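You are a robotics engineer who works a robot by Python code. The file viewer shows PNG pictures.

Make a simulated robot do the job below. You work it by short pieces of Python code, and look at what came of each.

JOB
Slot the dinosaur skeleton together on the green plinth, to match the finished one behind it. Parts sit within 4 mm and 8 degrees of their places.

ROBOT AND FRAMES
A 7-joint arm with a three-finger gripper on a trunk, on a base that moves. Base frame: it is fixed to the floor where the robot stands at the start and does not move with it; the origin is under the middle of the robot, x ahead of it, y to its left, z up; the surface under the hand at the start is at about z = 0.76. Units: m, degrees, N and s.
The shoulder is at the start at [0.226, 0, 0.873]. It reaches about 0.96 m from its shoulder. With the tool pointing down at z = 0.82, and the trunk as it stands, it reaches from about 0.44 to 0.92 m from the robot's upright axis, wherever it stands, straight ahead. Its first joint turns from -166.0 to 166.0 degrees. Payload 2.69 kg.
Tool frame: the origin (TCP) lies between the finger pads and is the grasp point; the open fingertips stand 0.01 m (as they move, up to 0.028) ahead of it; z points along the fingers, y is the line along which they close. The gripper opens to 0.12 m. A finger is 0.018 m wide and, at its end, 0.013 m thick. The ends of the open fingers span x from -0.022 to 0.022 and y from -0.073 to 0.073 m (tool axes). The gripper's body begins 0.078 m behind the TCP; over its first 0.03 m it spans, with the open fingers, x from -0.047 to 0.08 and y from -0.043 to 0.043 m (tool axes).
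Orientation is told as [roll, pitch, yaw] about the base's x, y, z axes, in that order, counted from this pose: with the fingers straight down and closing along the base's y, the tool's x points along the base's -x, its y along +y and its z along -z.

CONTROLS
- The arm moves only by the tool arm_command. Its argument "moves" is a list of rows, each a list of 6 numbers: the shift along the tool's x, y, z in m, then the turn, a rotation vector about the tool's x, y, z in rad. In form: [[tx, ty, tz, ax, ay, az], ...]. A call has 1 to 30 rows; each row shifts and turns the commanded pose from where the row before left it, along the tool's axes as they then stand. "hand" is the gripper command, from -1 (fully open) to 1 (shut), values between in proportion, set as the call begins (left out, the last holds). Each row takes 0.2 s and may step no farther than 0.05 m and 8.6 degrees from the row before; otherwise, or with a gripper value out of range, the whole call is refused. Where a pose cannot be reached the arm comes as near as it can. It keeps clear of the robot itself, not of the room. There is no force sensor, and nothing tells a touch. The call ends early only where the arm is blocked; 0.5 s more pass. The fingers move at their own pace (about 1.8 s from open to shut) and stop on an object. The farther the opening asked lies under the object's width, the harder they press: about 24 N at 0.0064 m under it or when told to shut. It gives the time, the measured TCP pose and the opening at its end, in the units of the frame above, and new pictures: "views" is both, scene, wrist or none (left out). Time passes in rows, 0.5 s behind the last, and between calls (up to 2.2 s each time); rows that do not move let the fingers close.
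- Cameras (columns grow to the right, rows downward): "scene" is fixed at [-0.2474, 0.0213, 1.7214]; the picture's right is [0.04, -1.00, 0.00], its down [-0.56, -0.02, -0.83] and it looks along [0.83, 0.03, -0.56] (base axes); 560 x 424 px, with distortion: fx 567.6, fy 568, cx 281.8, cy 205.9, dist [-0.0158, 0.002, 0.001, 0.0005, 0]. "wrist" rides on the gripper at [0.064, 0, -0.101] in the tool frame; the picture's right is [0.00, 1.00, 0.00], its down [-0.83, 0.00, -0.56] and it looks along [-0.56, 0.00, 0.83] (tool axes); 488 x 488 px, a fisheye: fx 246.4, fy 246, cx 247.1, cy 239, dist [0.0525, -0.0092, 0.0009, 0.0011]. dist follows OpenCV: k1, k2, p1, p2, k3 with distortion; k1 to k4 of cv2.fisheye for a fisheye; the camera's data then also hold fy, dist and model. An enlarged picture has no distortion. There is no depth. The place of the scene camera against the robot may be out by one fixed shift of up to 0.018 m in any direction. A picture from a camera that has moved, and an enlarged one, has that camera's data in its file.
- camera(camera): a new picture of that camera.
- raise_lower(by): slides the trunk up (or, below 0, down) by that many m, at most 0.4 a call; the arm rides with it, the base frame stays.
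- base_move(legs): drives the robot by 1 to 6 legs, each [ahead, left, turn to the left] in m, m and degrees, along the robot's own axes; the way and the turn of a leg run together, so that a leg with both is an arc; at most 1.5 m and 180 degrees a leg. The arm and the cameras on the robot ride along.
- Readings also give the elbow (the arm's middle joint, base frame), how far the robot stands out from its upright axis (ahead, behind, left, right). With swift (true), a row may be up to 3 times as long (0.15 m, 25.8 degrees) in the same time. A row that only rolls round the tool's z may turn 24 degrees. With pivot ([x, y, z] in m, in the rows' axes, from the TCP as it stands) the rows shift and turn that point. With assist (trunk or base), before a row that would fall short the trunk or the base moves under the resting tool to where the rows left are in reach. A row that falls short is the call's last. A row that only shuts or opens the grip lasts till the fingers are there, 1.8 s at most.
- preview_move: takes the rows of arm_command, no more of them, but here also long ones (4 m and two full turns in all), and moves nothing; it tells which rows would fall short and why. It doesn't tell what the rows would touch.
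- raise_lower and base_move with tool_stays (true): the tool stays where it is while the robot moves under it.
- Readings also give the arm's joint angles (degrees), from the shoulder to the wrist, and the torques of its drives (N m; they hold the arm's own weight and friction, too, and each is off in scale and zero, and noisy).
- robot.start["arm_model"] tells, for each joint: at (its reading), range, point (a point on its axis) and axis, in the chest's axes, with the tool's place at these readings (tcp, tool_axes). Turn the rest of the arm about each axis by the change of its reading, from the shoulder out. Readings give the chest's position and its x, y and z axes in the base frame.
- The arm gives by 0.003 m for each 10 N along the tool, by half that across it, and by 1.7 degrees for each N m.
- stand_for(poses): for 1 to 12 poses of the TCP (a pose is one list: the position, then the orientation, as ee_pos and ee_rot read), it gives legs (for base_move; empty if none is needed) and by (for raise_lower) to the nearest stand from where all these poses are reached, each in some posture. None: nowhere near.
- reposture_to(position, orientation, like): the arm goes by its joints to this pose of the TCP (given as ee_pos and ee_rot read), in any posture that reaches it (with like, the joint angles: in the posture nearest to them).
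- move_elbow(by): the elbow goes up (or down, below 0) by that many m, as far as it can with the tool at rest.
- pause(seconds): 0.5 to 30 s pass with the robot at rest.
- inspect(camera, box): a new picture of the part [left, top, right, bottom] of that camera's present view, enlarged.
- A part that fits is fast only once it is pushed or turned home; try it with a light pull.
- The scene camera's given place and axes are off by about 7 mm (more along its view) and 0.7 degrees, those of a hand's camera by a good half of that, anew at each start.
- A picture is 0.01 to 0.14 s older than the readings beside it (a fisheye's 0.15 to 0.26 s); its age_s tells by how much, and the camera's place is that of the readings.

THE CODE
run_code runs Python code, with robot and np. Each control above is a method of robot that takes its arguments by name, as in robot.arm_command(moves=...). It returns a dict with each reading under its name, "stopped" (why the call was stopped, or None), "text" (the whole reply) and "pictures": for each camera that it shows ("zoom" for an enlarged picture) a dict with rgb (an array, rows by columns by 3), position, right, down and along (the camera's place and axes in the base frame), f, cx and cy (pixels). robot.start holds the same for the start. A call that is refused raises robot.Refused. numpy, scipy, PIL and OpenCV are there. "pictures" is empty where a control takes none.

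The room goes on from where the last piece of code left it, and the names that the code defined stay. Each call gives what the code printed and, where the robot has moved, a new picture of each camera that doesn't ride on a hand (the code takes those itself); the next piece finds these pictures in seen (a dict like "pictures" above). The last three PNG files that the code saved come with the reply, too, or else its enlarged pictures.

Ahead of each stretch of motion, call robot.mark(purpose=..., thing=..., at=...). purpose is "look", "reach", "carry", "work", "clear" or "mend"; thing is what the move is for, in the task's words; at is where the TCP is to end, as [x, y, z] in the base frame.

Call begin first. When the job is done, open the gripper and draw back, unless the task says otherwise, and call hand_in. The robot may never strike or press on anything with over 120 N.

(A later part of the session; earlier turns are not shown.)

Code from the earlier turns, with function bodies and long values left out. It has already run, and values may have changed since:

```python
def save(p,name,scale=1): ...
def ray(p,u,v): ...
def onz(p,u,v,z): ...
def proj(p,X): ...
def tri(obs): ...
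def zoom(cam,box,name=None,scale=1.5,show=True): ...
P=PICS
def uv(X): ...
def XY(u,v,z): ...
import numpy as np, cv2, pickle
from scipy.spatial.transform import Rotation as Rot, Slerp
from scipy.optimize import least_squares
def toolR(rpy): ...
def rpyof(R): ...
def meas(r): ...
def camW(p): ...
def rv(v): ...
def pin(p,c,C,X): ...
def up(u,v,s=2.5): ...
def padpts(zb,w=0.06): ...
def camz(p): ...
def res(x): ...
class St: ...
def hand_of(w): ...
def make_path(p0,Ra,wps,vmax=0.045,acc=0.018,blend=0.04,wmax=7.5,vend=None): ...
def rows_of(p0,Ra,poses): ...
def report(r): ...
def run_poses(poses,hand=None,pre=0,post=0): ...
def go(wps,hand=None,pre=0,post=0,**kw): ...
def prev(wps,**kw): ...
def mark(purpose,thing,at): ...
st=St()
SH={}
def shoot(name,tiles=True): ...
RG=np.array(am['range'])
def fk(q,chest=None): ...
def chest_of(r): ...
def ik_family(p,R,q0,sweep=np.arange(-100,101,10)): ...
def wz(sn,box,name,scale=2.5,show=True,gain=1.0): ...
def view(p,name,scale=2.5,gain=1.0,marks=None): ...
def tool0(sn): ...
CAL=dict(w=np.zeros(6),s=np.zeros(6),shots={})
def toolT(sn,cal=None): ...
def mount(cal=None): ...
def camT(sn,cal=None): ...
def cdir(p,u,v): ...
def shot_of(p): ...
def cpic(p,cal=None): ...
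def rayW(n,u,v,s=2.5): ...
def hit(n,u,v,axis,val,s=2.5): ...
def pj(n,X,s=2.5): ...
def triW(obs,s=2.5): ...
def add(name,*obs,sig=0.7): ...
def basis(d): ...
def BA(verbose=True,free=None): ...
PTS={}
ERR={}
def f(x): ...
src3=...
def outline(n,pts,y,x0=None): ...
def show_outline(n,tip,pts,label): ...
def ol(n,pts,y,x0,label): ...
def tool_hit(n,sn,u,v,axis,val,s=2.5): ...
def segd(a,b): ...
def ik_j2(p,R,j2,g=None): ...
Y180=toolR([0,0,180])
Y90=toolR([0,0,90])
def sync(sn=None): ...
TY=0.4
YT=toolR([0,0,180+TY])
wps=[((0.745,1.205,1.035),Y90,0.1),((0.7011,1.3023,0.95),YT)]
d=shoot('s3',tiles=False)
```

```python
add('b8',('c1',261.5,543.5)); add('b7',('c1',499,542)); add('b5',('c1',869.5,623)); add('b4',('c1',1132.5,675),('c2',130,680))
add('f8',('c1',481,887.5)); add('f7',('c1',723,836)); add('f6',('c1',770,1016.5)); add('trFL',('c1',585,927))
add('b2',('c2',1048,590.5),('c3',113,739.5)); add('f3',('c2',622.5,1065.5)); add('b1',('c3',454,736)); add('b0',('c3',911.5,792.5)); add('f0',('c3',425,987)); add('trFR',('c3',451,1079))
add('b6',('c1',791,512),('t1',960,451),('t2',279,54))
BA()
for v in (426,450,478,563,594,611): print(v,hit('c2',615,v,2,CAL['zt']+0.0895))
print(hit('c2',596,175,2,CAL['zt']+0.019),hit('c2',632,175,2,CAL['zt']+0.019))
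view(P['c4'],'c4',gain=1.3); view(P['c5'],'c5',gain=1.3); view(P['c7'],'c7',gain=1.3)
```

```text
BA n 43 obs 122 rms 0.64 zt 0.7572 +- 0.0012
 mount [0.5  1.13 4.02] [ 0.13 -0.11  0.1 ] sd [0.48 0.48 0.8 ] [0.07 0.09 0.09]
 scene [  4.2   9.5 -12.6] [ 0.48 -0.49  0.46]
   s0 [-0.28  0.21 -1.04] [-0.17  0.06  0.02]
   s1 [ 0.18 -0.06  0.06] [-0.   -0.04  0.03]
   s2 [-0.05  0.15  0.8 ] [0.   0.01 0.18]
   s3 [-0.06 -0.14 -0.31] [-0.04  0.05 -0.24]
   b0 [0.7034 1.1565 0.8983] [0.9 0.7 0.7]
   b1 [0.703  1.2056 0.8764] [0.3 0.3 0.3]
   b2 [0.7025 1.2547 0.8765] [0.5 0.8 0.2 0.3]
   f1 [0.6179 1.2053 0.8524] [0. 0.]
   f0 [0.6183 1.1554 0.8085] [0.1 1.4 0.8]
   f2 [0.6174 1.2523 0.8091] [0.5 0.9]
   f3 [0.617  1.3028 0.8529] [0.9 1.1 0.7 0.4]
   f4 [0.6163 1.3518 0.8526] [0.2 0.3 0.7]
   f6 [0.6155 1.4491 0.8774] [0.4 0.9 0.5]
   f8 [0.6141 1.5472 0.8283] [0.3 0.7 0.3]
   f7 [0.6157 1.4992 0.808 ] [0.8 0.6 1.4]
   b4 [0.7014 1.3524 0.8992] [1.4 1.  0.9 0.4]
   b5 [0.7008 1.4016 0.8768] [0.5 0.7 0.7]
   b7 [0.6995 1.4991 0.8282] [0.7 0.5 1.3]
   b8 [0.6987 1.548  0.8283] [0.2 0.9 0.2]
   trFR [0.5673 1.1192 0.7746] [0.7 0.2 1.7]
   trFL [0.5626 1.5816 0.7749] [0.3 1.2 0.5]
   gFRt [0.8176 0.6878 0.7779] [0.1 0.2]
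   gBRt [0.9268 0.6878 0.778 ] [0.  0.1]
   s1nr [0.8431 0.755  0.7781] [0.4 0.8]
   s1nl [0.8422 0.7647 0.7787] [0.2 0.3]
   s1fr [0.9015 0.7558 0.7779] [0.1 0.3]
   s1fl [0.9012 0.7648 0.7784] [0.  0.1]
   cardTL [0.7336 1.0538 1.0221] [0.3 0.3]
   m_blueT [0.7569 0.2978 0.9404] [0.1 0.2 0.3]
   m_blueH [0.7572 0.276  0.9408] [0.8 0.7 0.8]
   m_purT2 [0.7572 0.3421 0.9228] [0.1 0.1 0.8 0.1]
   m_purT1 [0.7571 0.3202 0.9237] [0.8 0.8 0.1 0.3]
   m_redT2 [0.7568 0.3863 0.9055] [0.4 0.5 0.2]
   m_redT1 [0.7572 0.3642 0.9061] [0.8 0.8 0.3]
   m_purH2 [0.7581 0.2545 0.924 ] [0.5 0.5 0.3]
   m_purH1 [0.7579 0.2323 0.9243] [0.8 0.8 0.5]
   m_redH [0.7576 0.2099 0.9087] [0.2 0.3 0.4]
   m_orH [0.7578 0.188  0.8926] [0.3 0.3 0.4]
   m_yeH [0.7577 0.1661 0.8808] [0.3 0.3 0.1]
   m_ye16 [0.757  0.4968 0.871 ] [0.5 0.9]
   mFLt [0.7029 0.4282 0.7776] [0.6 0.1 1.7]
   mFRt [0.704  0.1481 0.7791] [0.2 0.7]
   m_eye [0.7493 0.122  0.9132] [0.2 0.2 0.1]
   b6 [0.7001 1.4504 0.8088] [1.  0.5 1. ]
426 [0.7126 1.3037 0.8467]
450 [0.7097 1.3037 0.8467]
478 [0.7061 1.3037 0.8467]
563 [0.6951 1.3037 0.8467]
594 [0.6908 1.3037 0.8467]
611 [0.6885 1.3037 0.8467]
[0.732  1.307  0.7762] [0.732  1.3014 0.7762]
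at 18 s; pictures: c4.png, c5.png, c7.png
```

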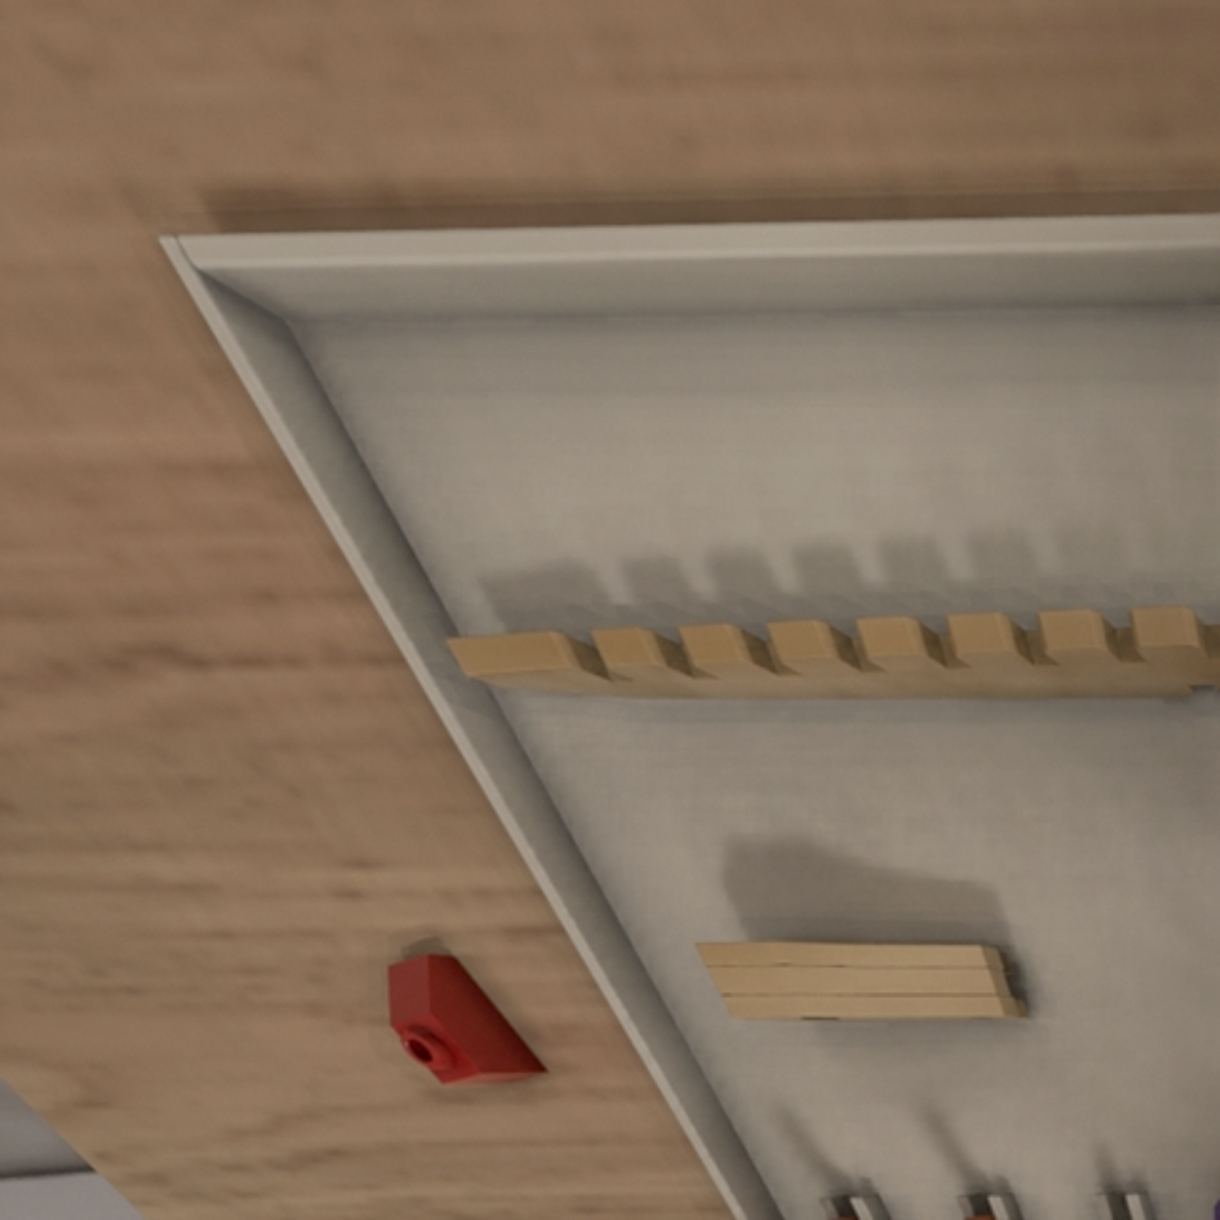

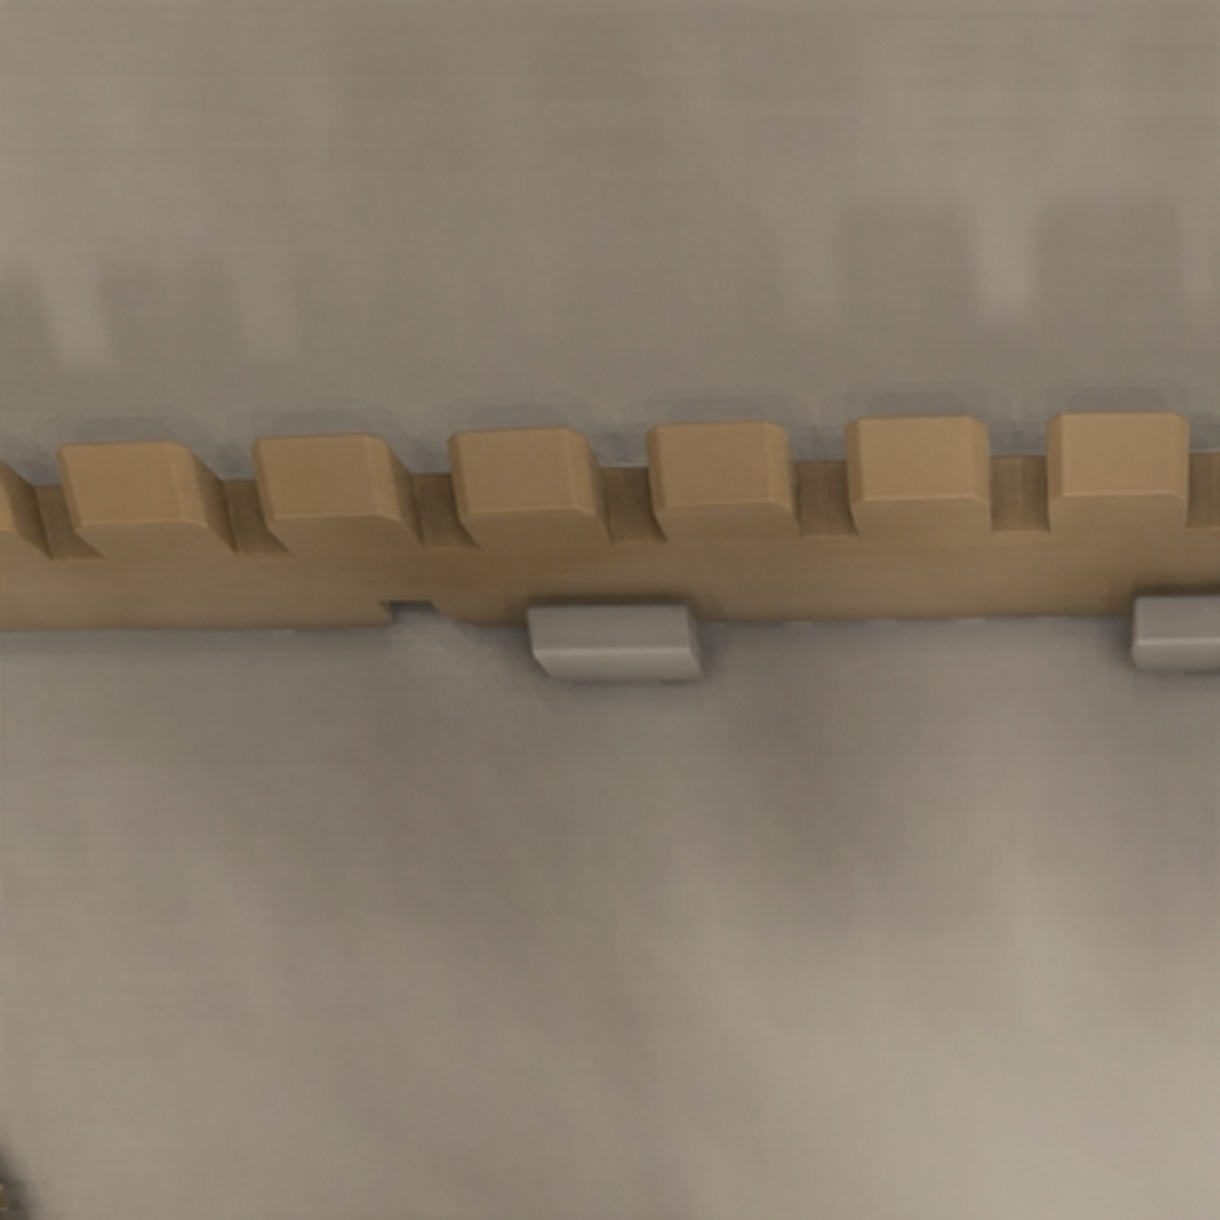

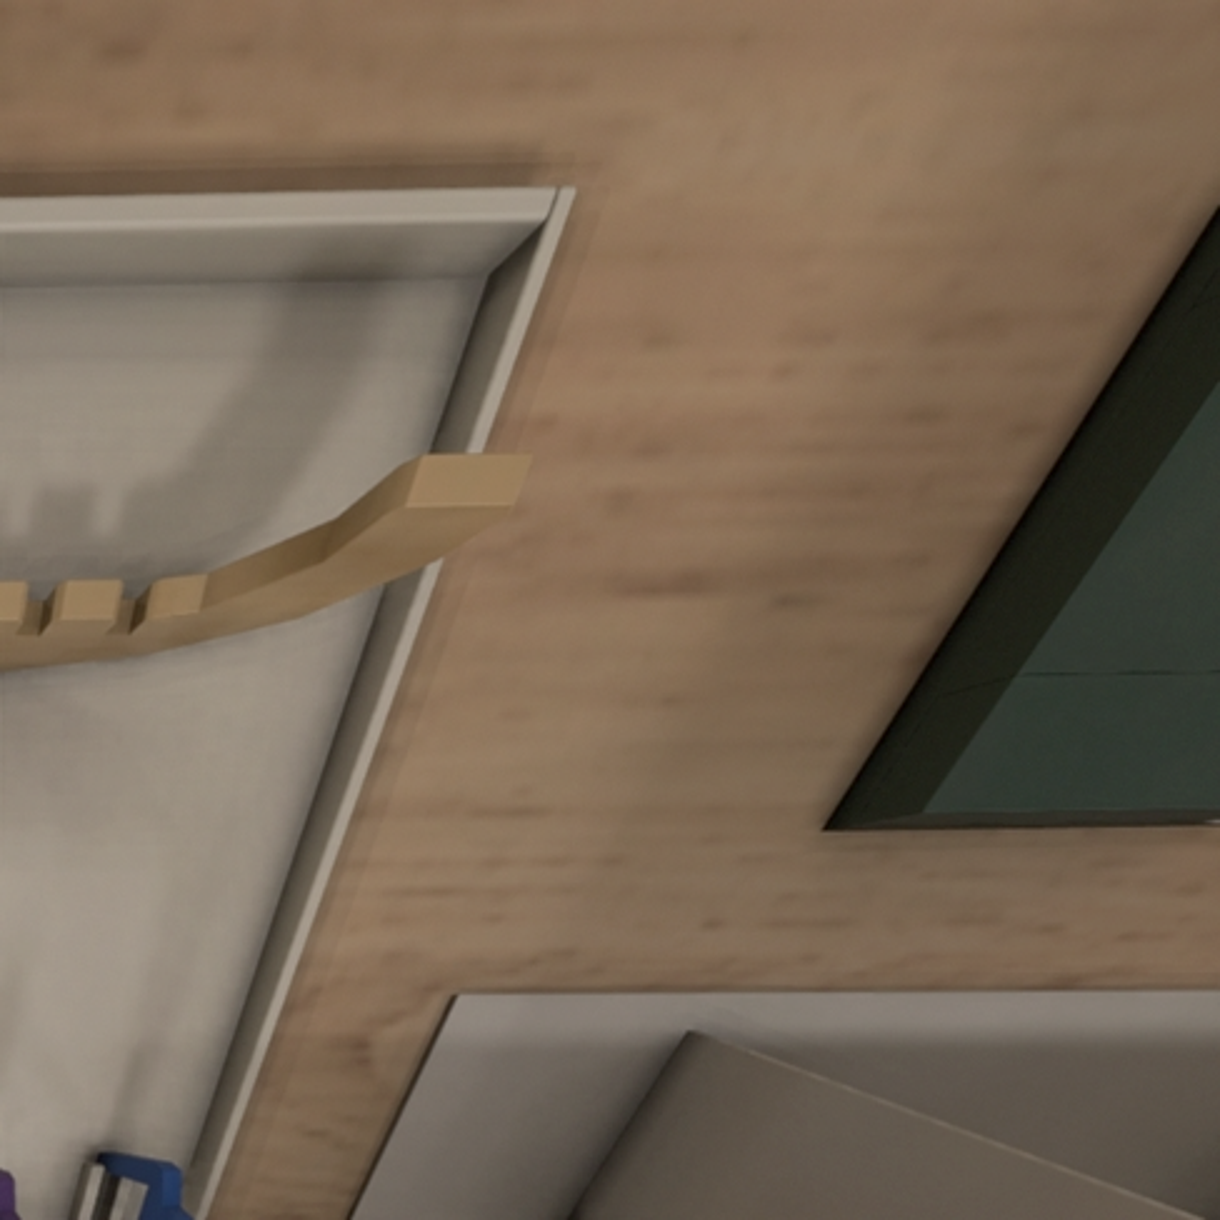

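```python
add('trBL',('t3',528,130),('a5',806,930),('c4',160,237))
add('tab_gFLb',('c7',823,829),('a1',1115,550)); add('gFLt',('c7',924,811),('a1',1098,562))
add('nk1',('c7',424,455),('a4',238,659)); add('nk2',('c7',531,455),('a4',123,660)); add('nk3',('c7',513,506),('a4',121,628)); add('nk4',('c7',407,506),('a4',238,626))
add('tail_f',('c4',447,639),('a5',884,749),('t3',337,217)); add('tail_n',('c4',465,676),('a5',898,725),('t3',315,226))
src3=src3.replace("[0.0005]*3+[0.0014]*3","[0.0005]*3+[0.002]*3"); exec(src3)
BA(verbose=False)
for k in ['b2','b4','b0','b8','f0','f8','trBL','gFLt','gFRt','gBRt','tab_gFLb','nk1','nk2','nk3','nk4','tail_f','tail_n']: print(k,PTS[k],ERR[k].round(1))
print(CAL['shots'])
sync('s3'); print(st.p,rpyof(st.R))
TY=0.6; YT=toolR([0,0,180+TY])
c=0.5*(PTS['b2']+PTS['b4'])
r=go([((c[0],c[1],0.8405),YT)])
r=go([(st.p,None)],hand=1.0)
def shot(name):
    d=shoot(name,tiles=False); d['full']['shot']=name; P[name]=d['full']; return d
d=shot('s4'); save(d['full'],'w.png',2)
wz('s4',[190,130,310,290],'d1',gain=1.3)
zoom('scene',[125,105,205,175],'d2',2)
```

```text
BA n 52 obs 143 rms 0.56 zt 0.7567 +- 0.0012
 mount [0.33 1.32 3.96] [ 0.16 -0.03  0.16] sd [0.47 0.45 0.81] [0.07 0.09 0.09]
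 scene [  5.2   9.  -10.8] [ 0.46 -0.4   0.48]
b2 [0.7021 1.2546 0.8761] 0.7
b4 [0.7012 1.3527 0.8985] 1.1
b0 [0.7028 1.1563 0.8982] 0.7
b8 [0.6992 1.5501 0.8267] 0.6
f0 [0.6178 1.1554 0.8081] 1.3
f8 [0.6142 1.5489 0.8271] 0.5
trBL [0.9087 1.5906 0.7707] 0.5
gFLt [0.8158 0.9662 0.7775] 0.6
gFRt [0.8172 0.6876 0.7775] 0.2
gBRt [0.9265 0.6876 0.7774] 0.2
tab_gFLb [0.816  0.9666 0.7567] 0.5
nk1 [0.853  1.1718 0.8339] 0.2
nk2 [0.8537 1.1512 0.8321] 0.3
nk3 [0.8481 1.1503 0.8313] 0.1
nk4 [0.8473 1.1712 0.8329] 0.2
tail_f [0.8515 1.5699 0.7782] 0.9
tail_n [0.8452 1.5681 0.7791] 1.3
{'s0': array([-0.0004, -0.    , -0.0008, -0.0026,  0.0011,  0.0007]), 's1': array([ 0.0002, -0.    ,  0.    ,  0.0002, -0.0017,  0.0016]), 's2': array([-0.0001,  0.0002,  0.0005,  0.0001,  0.0002,  0.0044]), 's3': array([-0.0001, -0.0001, -0.0001, -0.001 ,  0.0013, -0.0073])}
[0.7011 1.303  0.9501] [   0.1564   -0.2046 -179.9802]
t 19.5 meas [0.702  1.3037 0.8397] [  -0.3    0.3 -179.2] | cmd [0.7017 1.3036 0.8405] [   0.     0.  -179.4] | grip 0.0282 stopped None
   q [-97.7, 103.4, 90.9, 110.8, 78.0, 84.4, -14.8] elbow [0.342 1.356 1.104] trunk [-0.599, 0.014] tau [-0.05, 14.72, -10.61, -2.62, 0.14, -0.12, 0.03]
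   EXTRA {"joints allow a turn about the tool's z of": [180.0, -120.0]}
t 20.4 meas [0.7021 1.3032 0.8394] [   0.     0.2 -179.2] | cmd [0.7017 1.3036 0.8405] [   0.     0.  -179.4] | grip 0.0061 stopped None
   q [-97.8, 103.3, 90.9, 110.7, 77.9, 84.4, -14.5] elbow [0.344 1.354 1.105] trunk [-0.599, 0.014] tau [-1.07, 15.12, -10.93, -3.86, 0.61, 0.18, 0.07]
   EXTRA {"joints allow a turn about the tool's z of": [180.0, -120.0]}
at 20 s; pictures: scene, w.png, d1.png, d2.png
```

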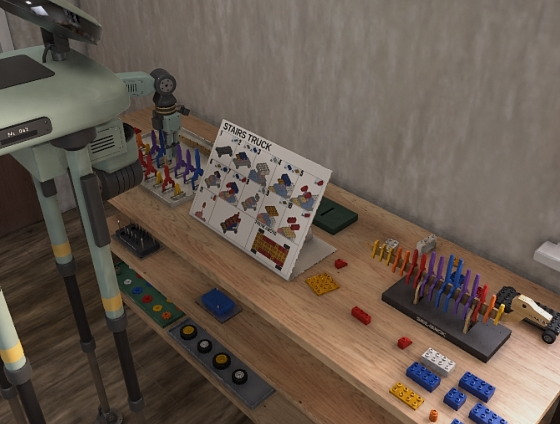

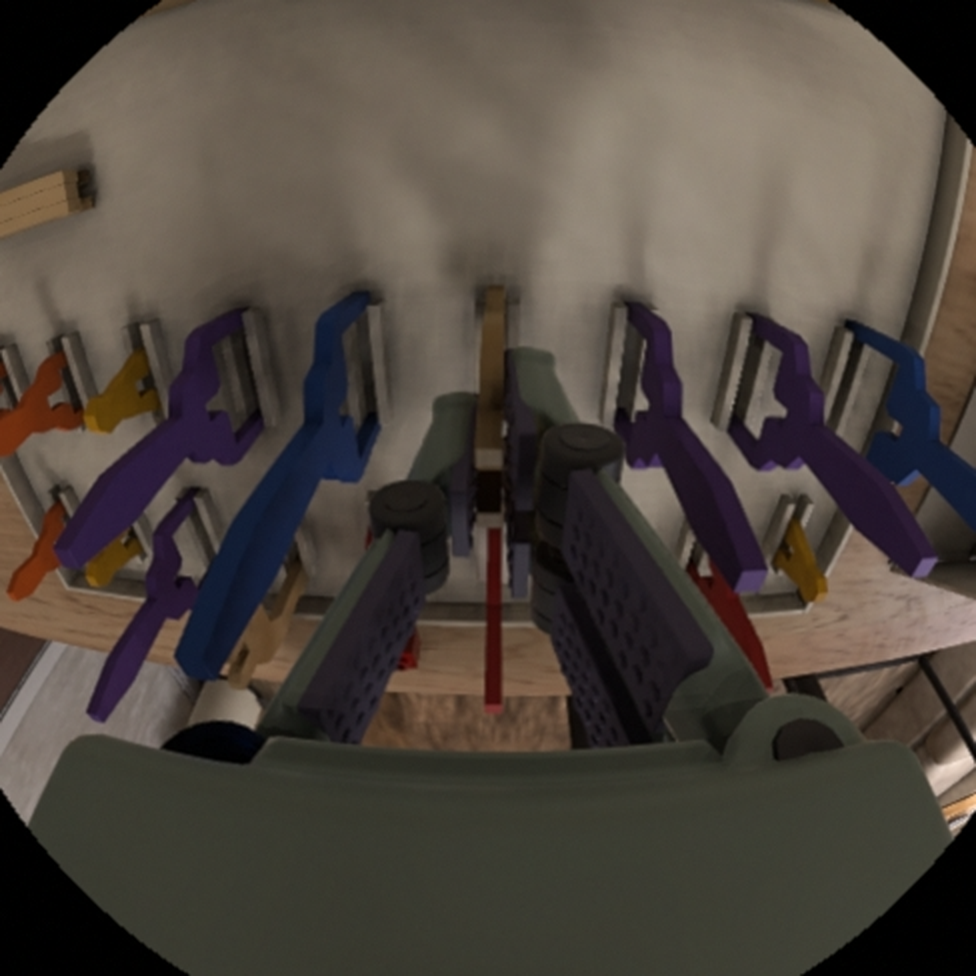

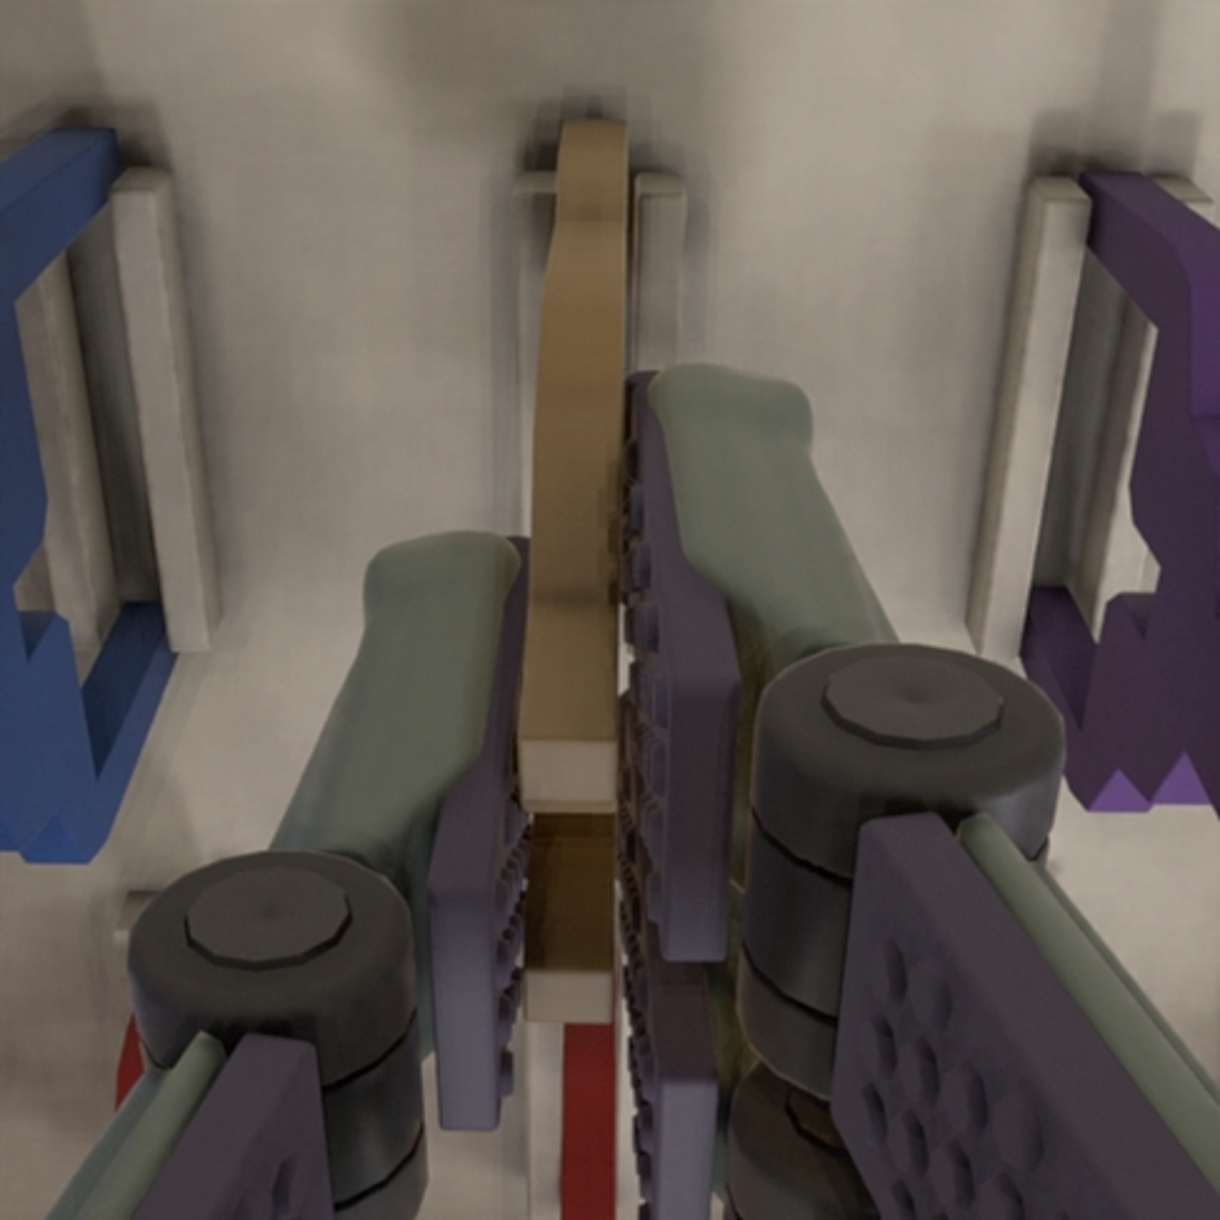

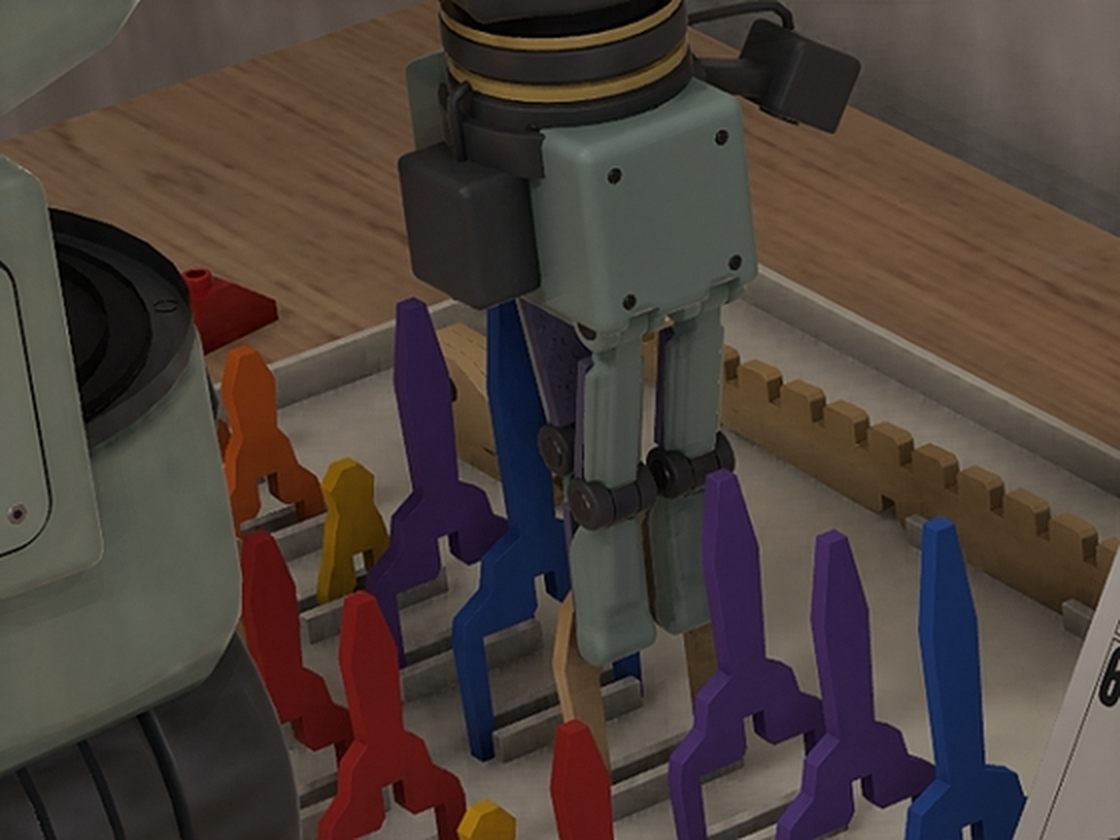

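```python
def jac(q):
    t,R,pts=fk(q); J=np.zeros((6,7))
    for i in range(7):
        dq=np.array(q,float); dq[i]+=0.01; t2,R2,_=fk(dq)
        J[:3,i]=(t2-t)/np.radians(0.01); J[3:,i]=Rot.from_matrix(R2@R.T).as_rotvec()/np.radians(0.01)
    return J
def sim_ik(q,poses,w=np.ones(7)):
    q=np.array(q,float); out=[]
    for p,R in poses:
        for _ in range(6):
            t,Rt,_2=fk(q); e=np.r_[p-t,Rot.from_matrix(R@Rt.T).as_rotvec()]*0.6
            J=jac(q)*w; q=q+np.degrees(w*(J.T@np.linalg.solve(J@J.T+1e-6*np.eye(6),e)))
        out.append(q.copy())
    return np.array(out)
q3=SH['s3']['r']['joint angles']; t,R,_=fk(q3)
print(sim_ik(q3,make_path(t,R,[((0.7017,1.3036,0.8405),YT)]))[-1],'actual',SH['s4']['r']['joint angles'])
q2=SH['s2']['r']['joint angles']; t,R,_=fk(q2)
print(sim_ik(q2,make_path(t,R,[((0.745,1.205,1.035),Y90,0.1),((0.7011,1.3023,0.95),YT)]))[-1],'actual',q3)
sn='s4'
def in_tool(n,u,v,axis,val,s=2.5):
    c,C=mount(); d=C@cdir(P[n],*up(u,v,s)); return c+d*(val-c[axis])/d[axis]
zf=0.8394-0.7607
print('foot',in_tool('d1',562,122,2,zf-0.015),in_tool('d1',626,122,2,zf-0.015))
print('horn',in_tool('d1',521,740,2,zf-0.0855),in_tool('d1',616,740,2,zf-0.0855),in_tool('d1',527,1021,2,zf-0.0855),in_tool('d1',613,1021,2,zf-0.0855))
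print('tips',in_tool('d1',628,373,0,0.022),in_tool('d1',527,538,0,0.009))
```

```text
[-97.6229 103.0518  91.0371 110.6511  78.1078  84.4796 -14.5207] actual [-97.8, 103.3, 90.9, 110.7, 77.9, 84.4, -14.5]
[-99.1408 118.1724  86.218  105.696   61.8696  85.8818  -8.6498] actual [-98.1, 110.3, 80.5, 105.4, 67.7, 93.3, -11.5]
foot [ 0.0313 -0.0014  0.0637] [0.0313 0.0041 0.0637]
horn [ 0.0109 -0.003  -0.0068] [ 0.0109  0.0026 -0.0068] [-0.0107 -0.0031 -0.0068] [-0.0107  0.0026 -0.0068]
tips [0.022  0.0038 0.0259] [ 0.009  -0.0037  0.0266]
at 20 s; pictures: none, as the robot has not moved
```

```python
YP=toolR([0,0,180.2])
def simpath(q,wps,p=None,R=None,**kw):
    t,Rr,_=fk(q); Q=sim_ik(q,make_path(t,Rr,wps,**kw)); dm=[]
    for x in Q:
        pts=fk(x)[2]; dm.append(min(segd(pts[1],pts[3]),segd(pts[3],pts[5]),segd(pts[5],pts[6])))
    print('n',len(Q),'end q',Q[-1].round(0),'j2 range',Q[:,1].min().round(0),Q[:,1].max().round(0),'j6 max',Q[:,5].max().round(0),'card min',np.min(dm).round(3),'at',np.argmin(dm)); return Q
q4=SH['s4']['r']['joint angles']
w=[((0.7017,1.3036,0.93),None,0.04),((0.86,1.26,0.96),None,0.1),((0.872,0.76,0.95),YP,0.06),((0.872,0.76,0.843),None)]
Q=simpath(q4,w)
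print(Q.round(0))
q,_=ik_j2(fk(q4)[0],fk(q4)[1],116); Q=simpath(q,w)
```

```text
n 20 end q [-18. 107. 101.  84.  72.  81. -65.] j2 range 104.0 115.0 j6 max 94.0 card min 0.087 at 19
[[-98. 104.  90. 110.  77.  85. -14.]
 [-98. 106.  87. 109.  74.  88. -14.]
 [-96. 109.  83. 105.  70.  91. -13.]
 [-89. 110.  84.  99.  69.  92. -14.]
 [-81. 111.  86.  92.  69.  93. -14.]
 [-74. 111.  87.  87.  69.  94. -16.]
 [-69. 112.  87.  86.  69.  94. -20.]
 [-66. 112.  87.  88.  68.  93. -26.]
 [-63. 113.  87.  91.  67.  92. -31.]
 [-59. 114.  87.  92.  66.  91. -36.]
 [-54. 114.  88.  93.  66.  91. -41.]
 [-49. 115.  88.  93.  65.  90. -46.]
 [-44. 115.  89.  92.  65.  90. -50.]
 [-38. 115.  91.  90.  65.  89. -54.]
 [-32. 115.  92.  88.  65.  89. -57.]
 [-25. 115.  93.  84.  65.  90. -60.]
 [-20. 113.  96.  81.  66.  88. -62.]
 [-18. 110.  98.  83.  69.  85. -64.]
 [-18. 108. 100.  84.  71.  82. -65.]
 [-18. 107. 101.  84.  72.  81. -65.]]
n 20 end q [-16. 115. 111.  84.  62.  74. -62.] j2 range 115.0 125.0 j6 max 85.0 card min 0.105 at 19
at 20 s; pictures: none, as the robot has not moved
```

```python
c1_=np.mean([PTS[k] for k in ('s1nr','s1nl','s1fr','s1fl')],0); print(c1_)
YP=toolR([0,0,180.2])
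mark('carry','first leg pair',(c1_[0],c1_[1],0.842))
r=go([((st.p[0],st.p[1],0.925),None,0.04),((0.86,1.26,0.96),None,0.1),((c1_[0],c1_[1],0.95),YP,0.06),((c1_[0],c1_[1],0.875),None)])
d=shot('s5'); save(d['full'],'w.png',2)
wz('s5',[190,110,310,270],'e1',gain=1.8)
wz('s5',[60,100,220,230],'e2',gain=1.8,show=False)
wz('s5',[280,90,400,230],'e3',gain=1.8,show=False)
zoom('scene',[280,165,374,235],'e4',2)
```

```text
[0.8716 0.7599 0.7778]
t 24.9 meas [0.8749 0.7601 0.8747] [  -0.4    0.2 -179.3] | cmd [0.8716 0.7599 0.875 ] [   0.     0.  -179.8] | grip 0.0061 stopped None
   q [-18.1, 107.6, 97.0, 82.5, 71.8, 85.9, -64.9] elbow [0.685 1.067 1.126] trunk [-0.599, 0.014] tau [-0.6, 18.69, -10.31, -2.96, 0.09, -0.03, 0.0]
   EXTRA {"joints allow a turn about the tool's z of": [230.0, -110.0]}
at 25 s; pictures: scene, w.png, e1.png, e4.png
```

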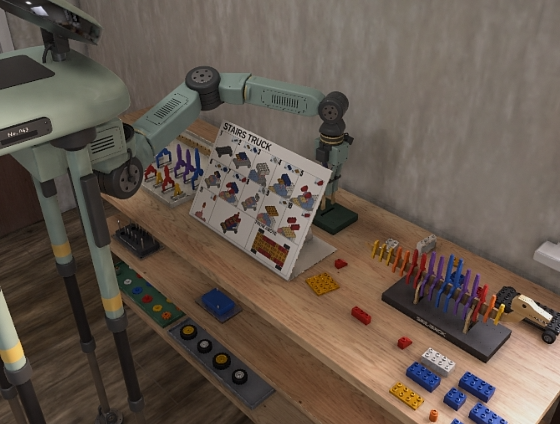

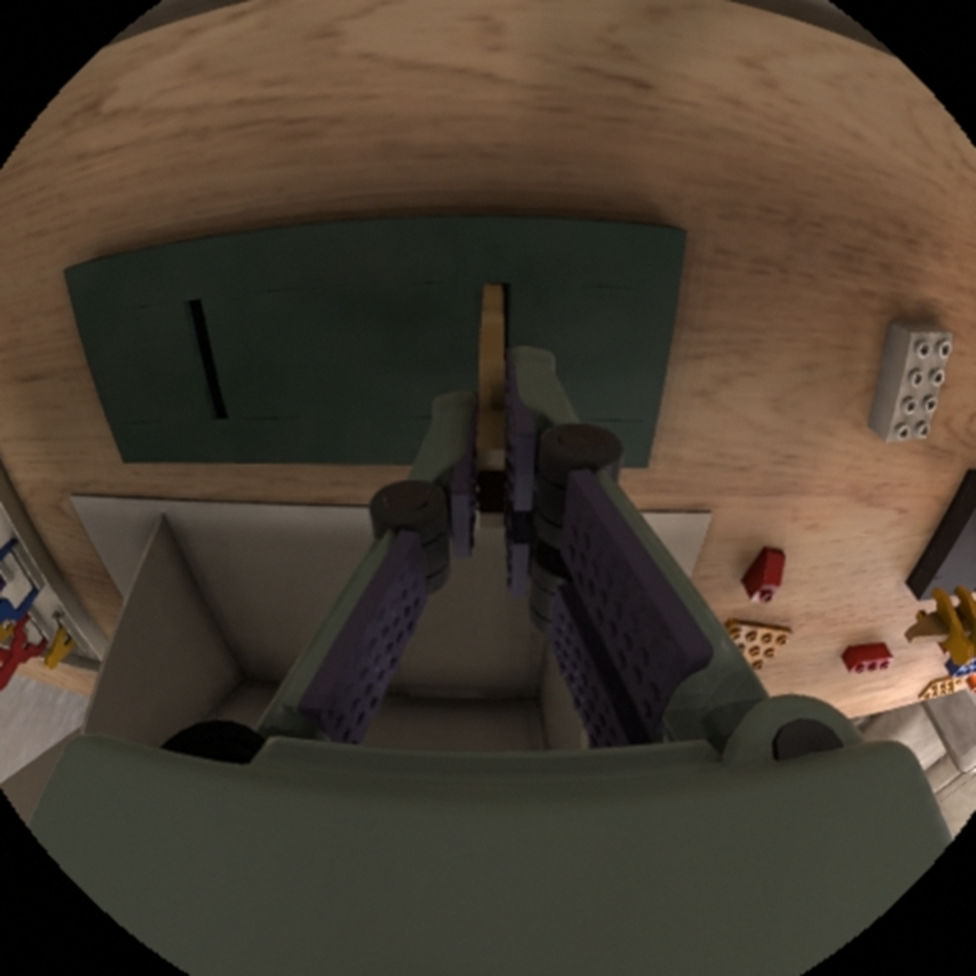

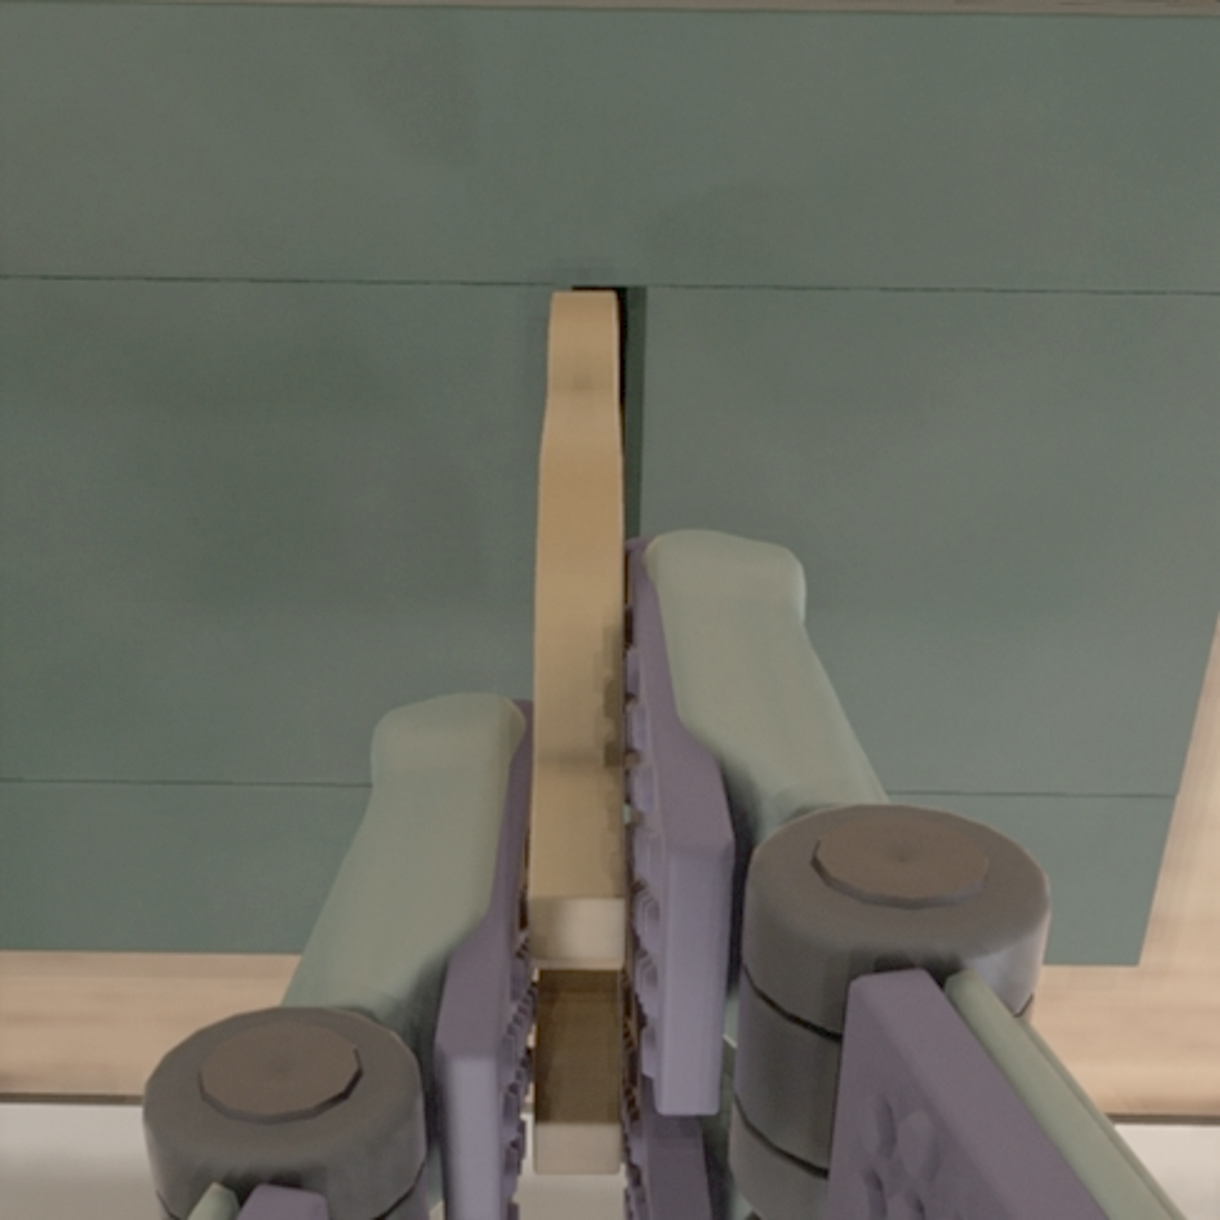

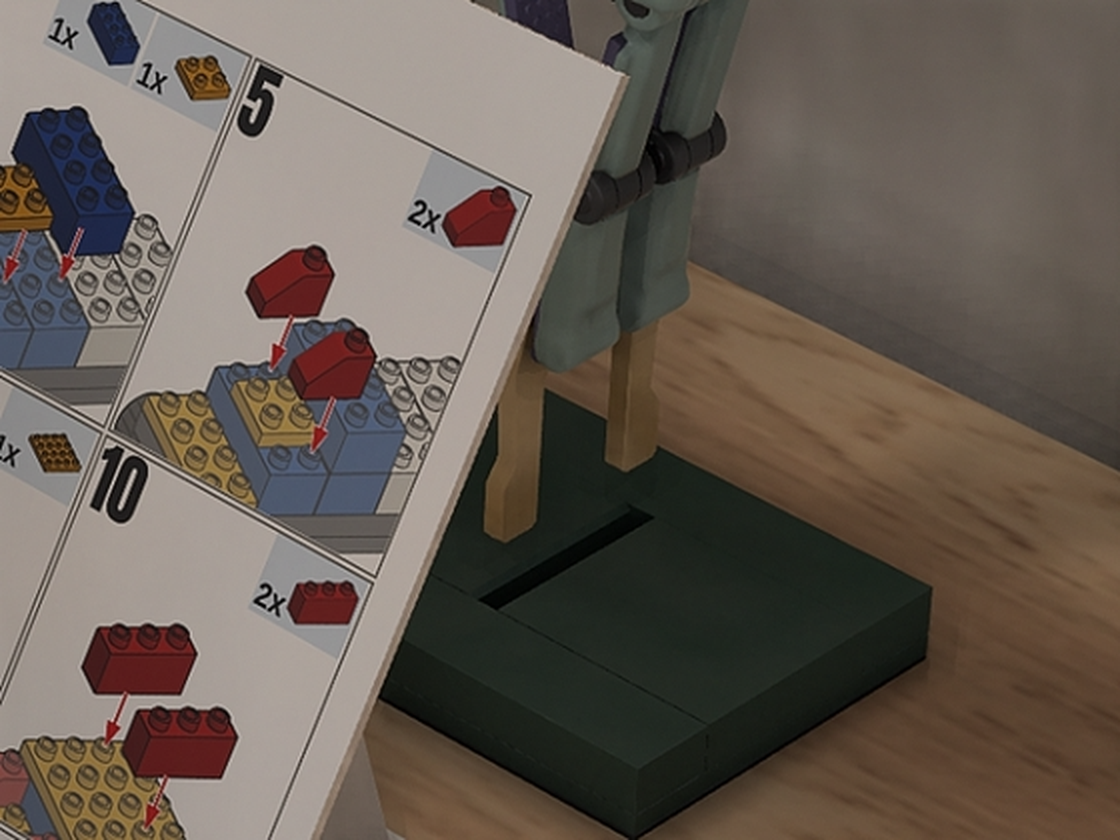

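```python
wz('s5',[25,110,135,245],'e5',gain=1.8)
view(P['e3'],'e3',gain=1.8)
wz('s5',[226,124,268,166],'e6',gain=2)
```

```text
at 25 s; pictures: e5.png, e3.png, e6.png
```

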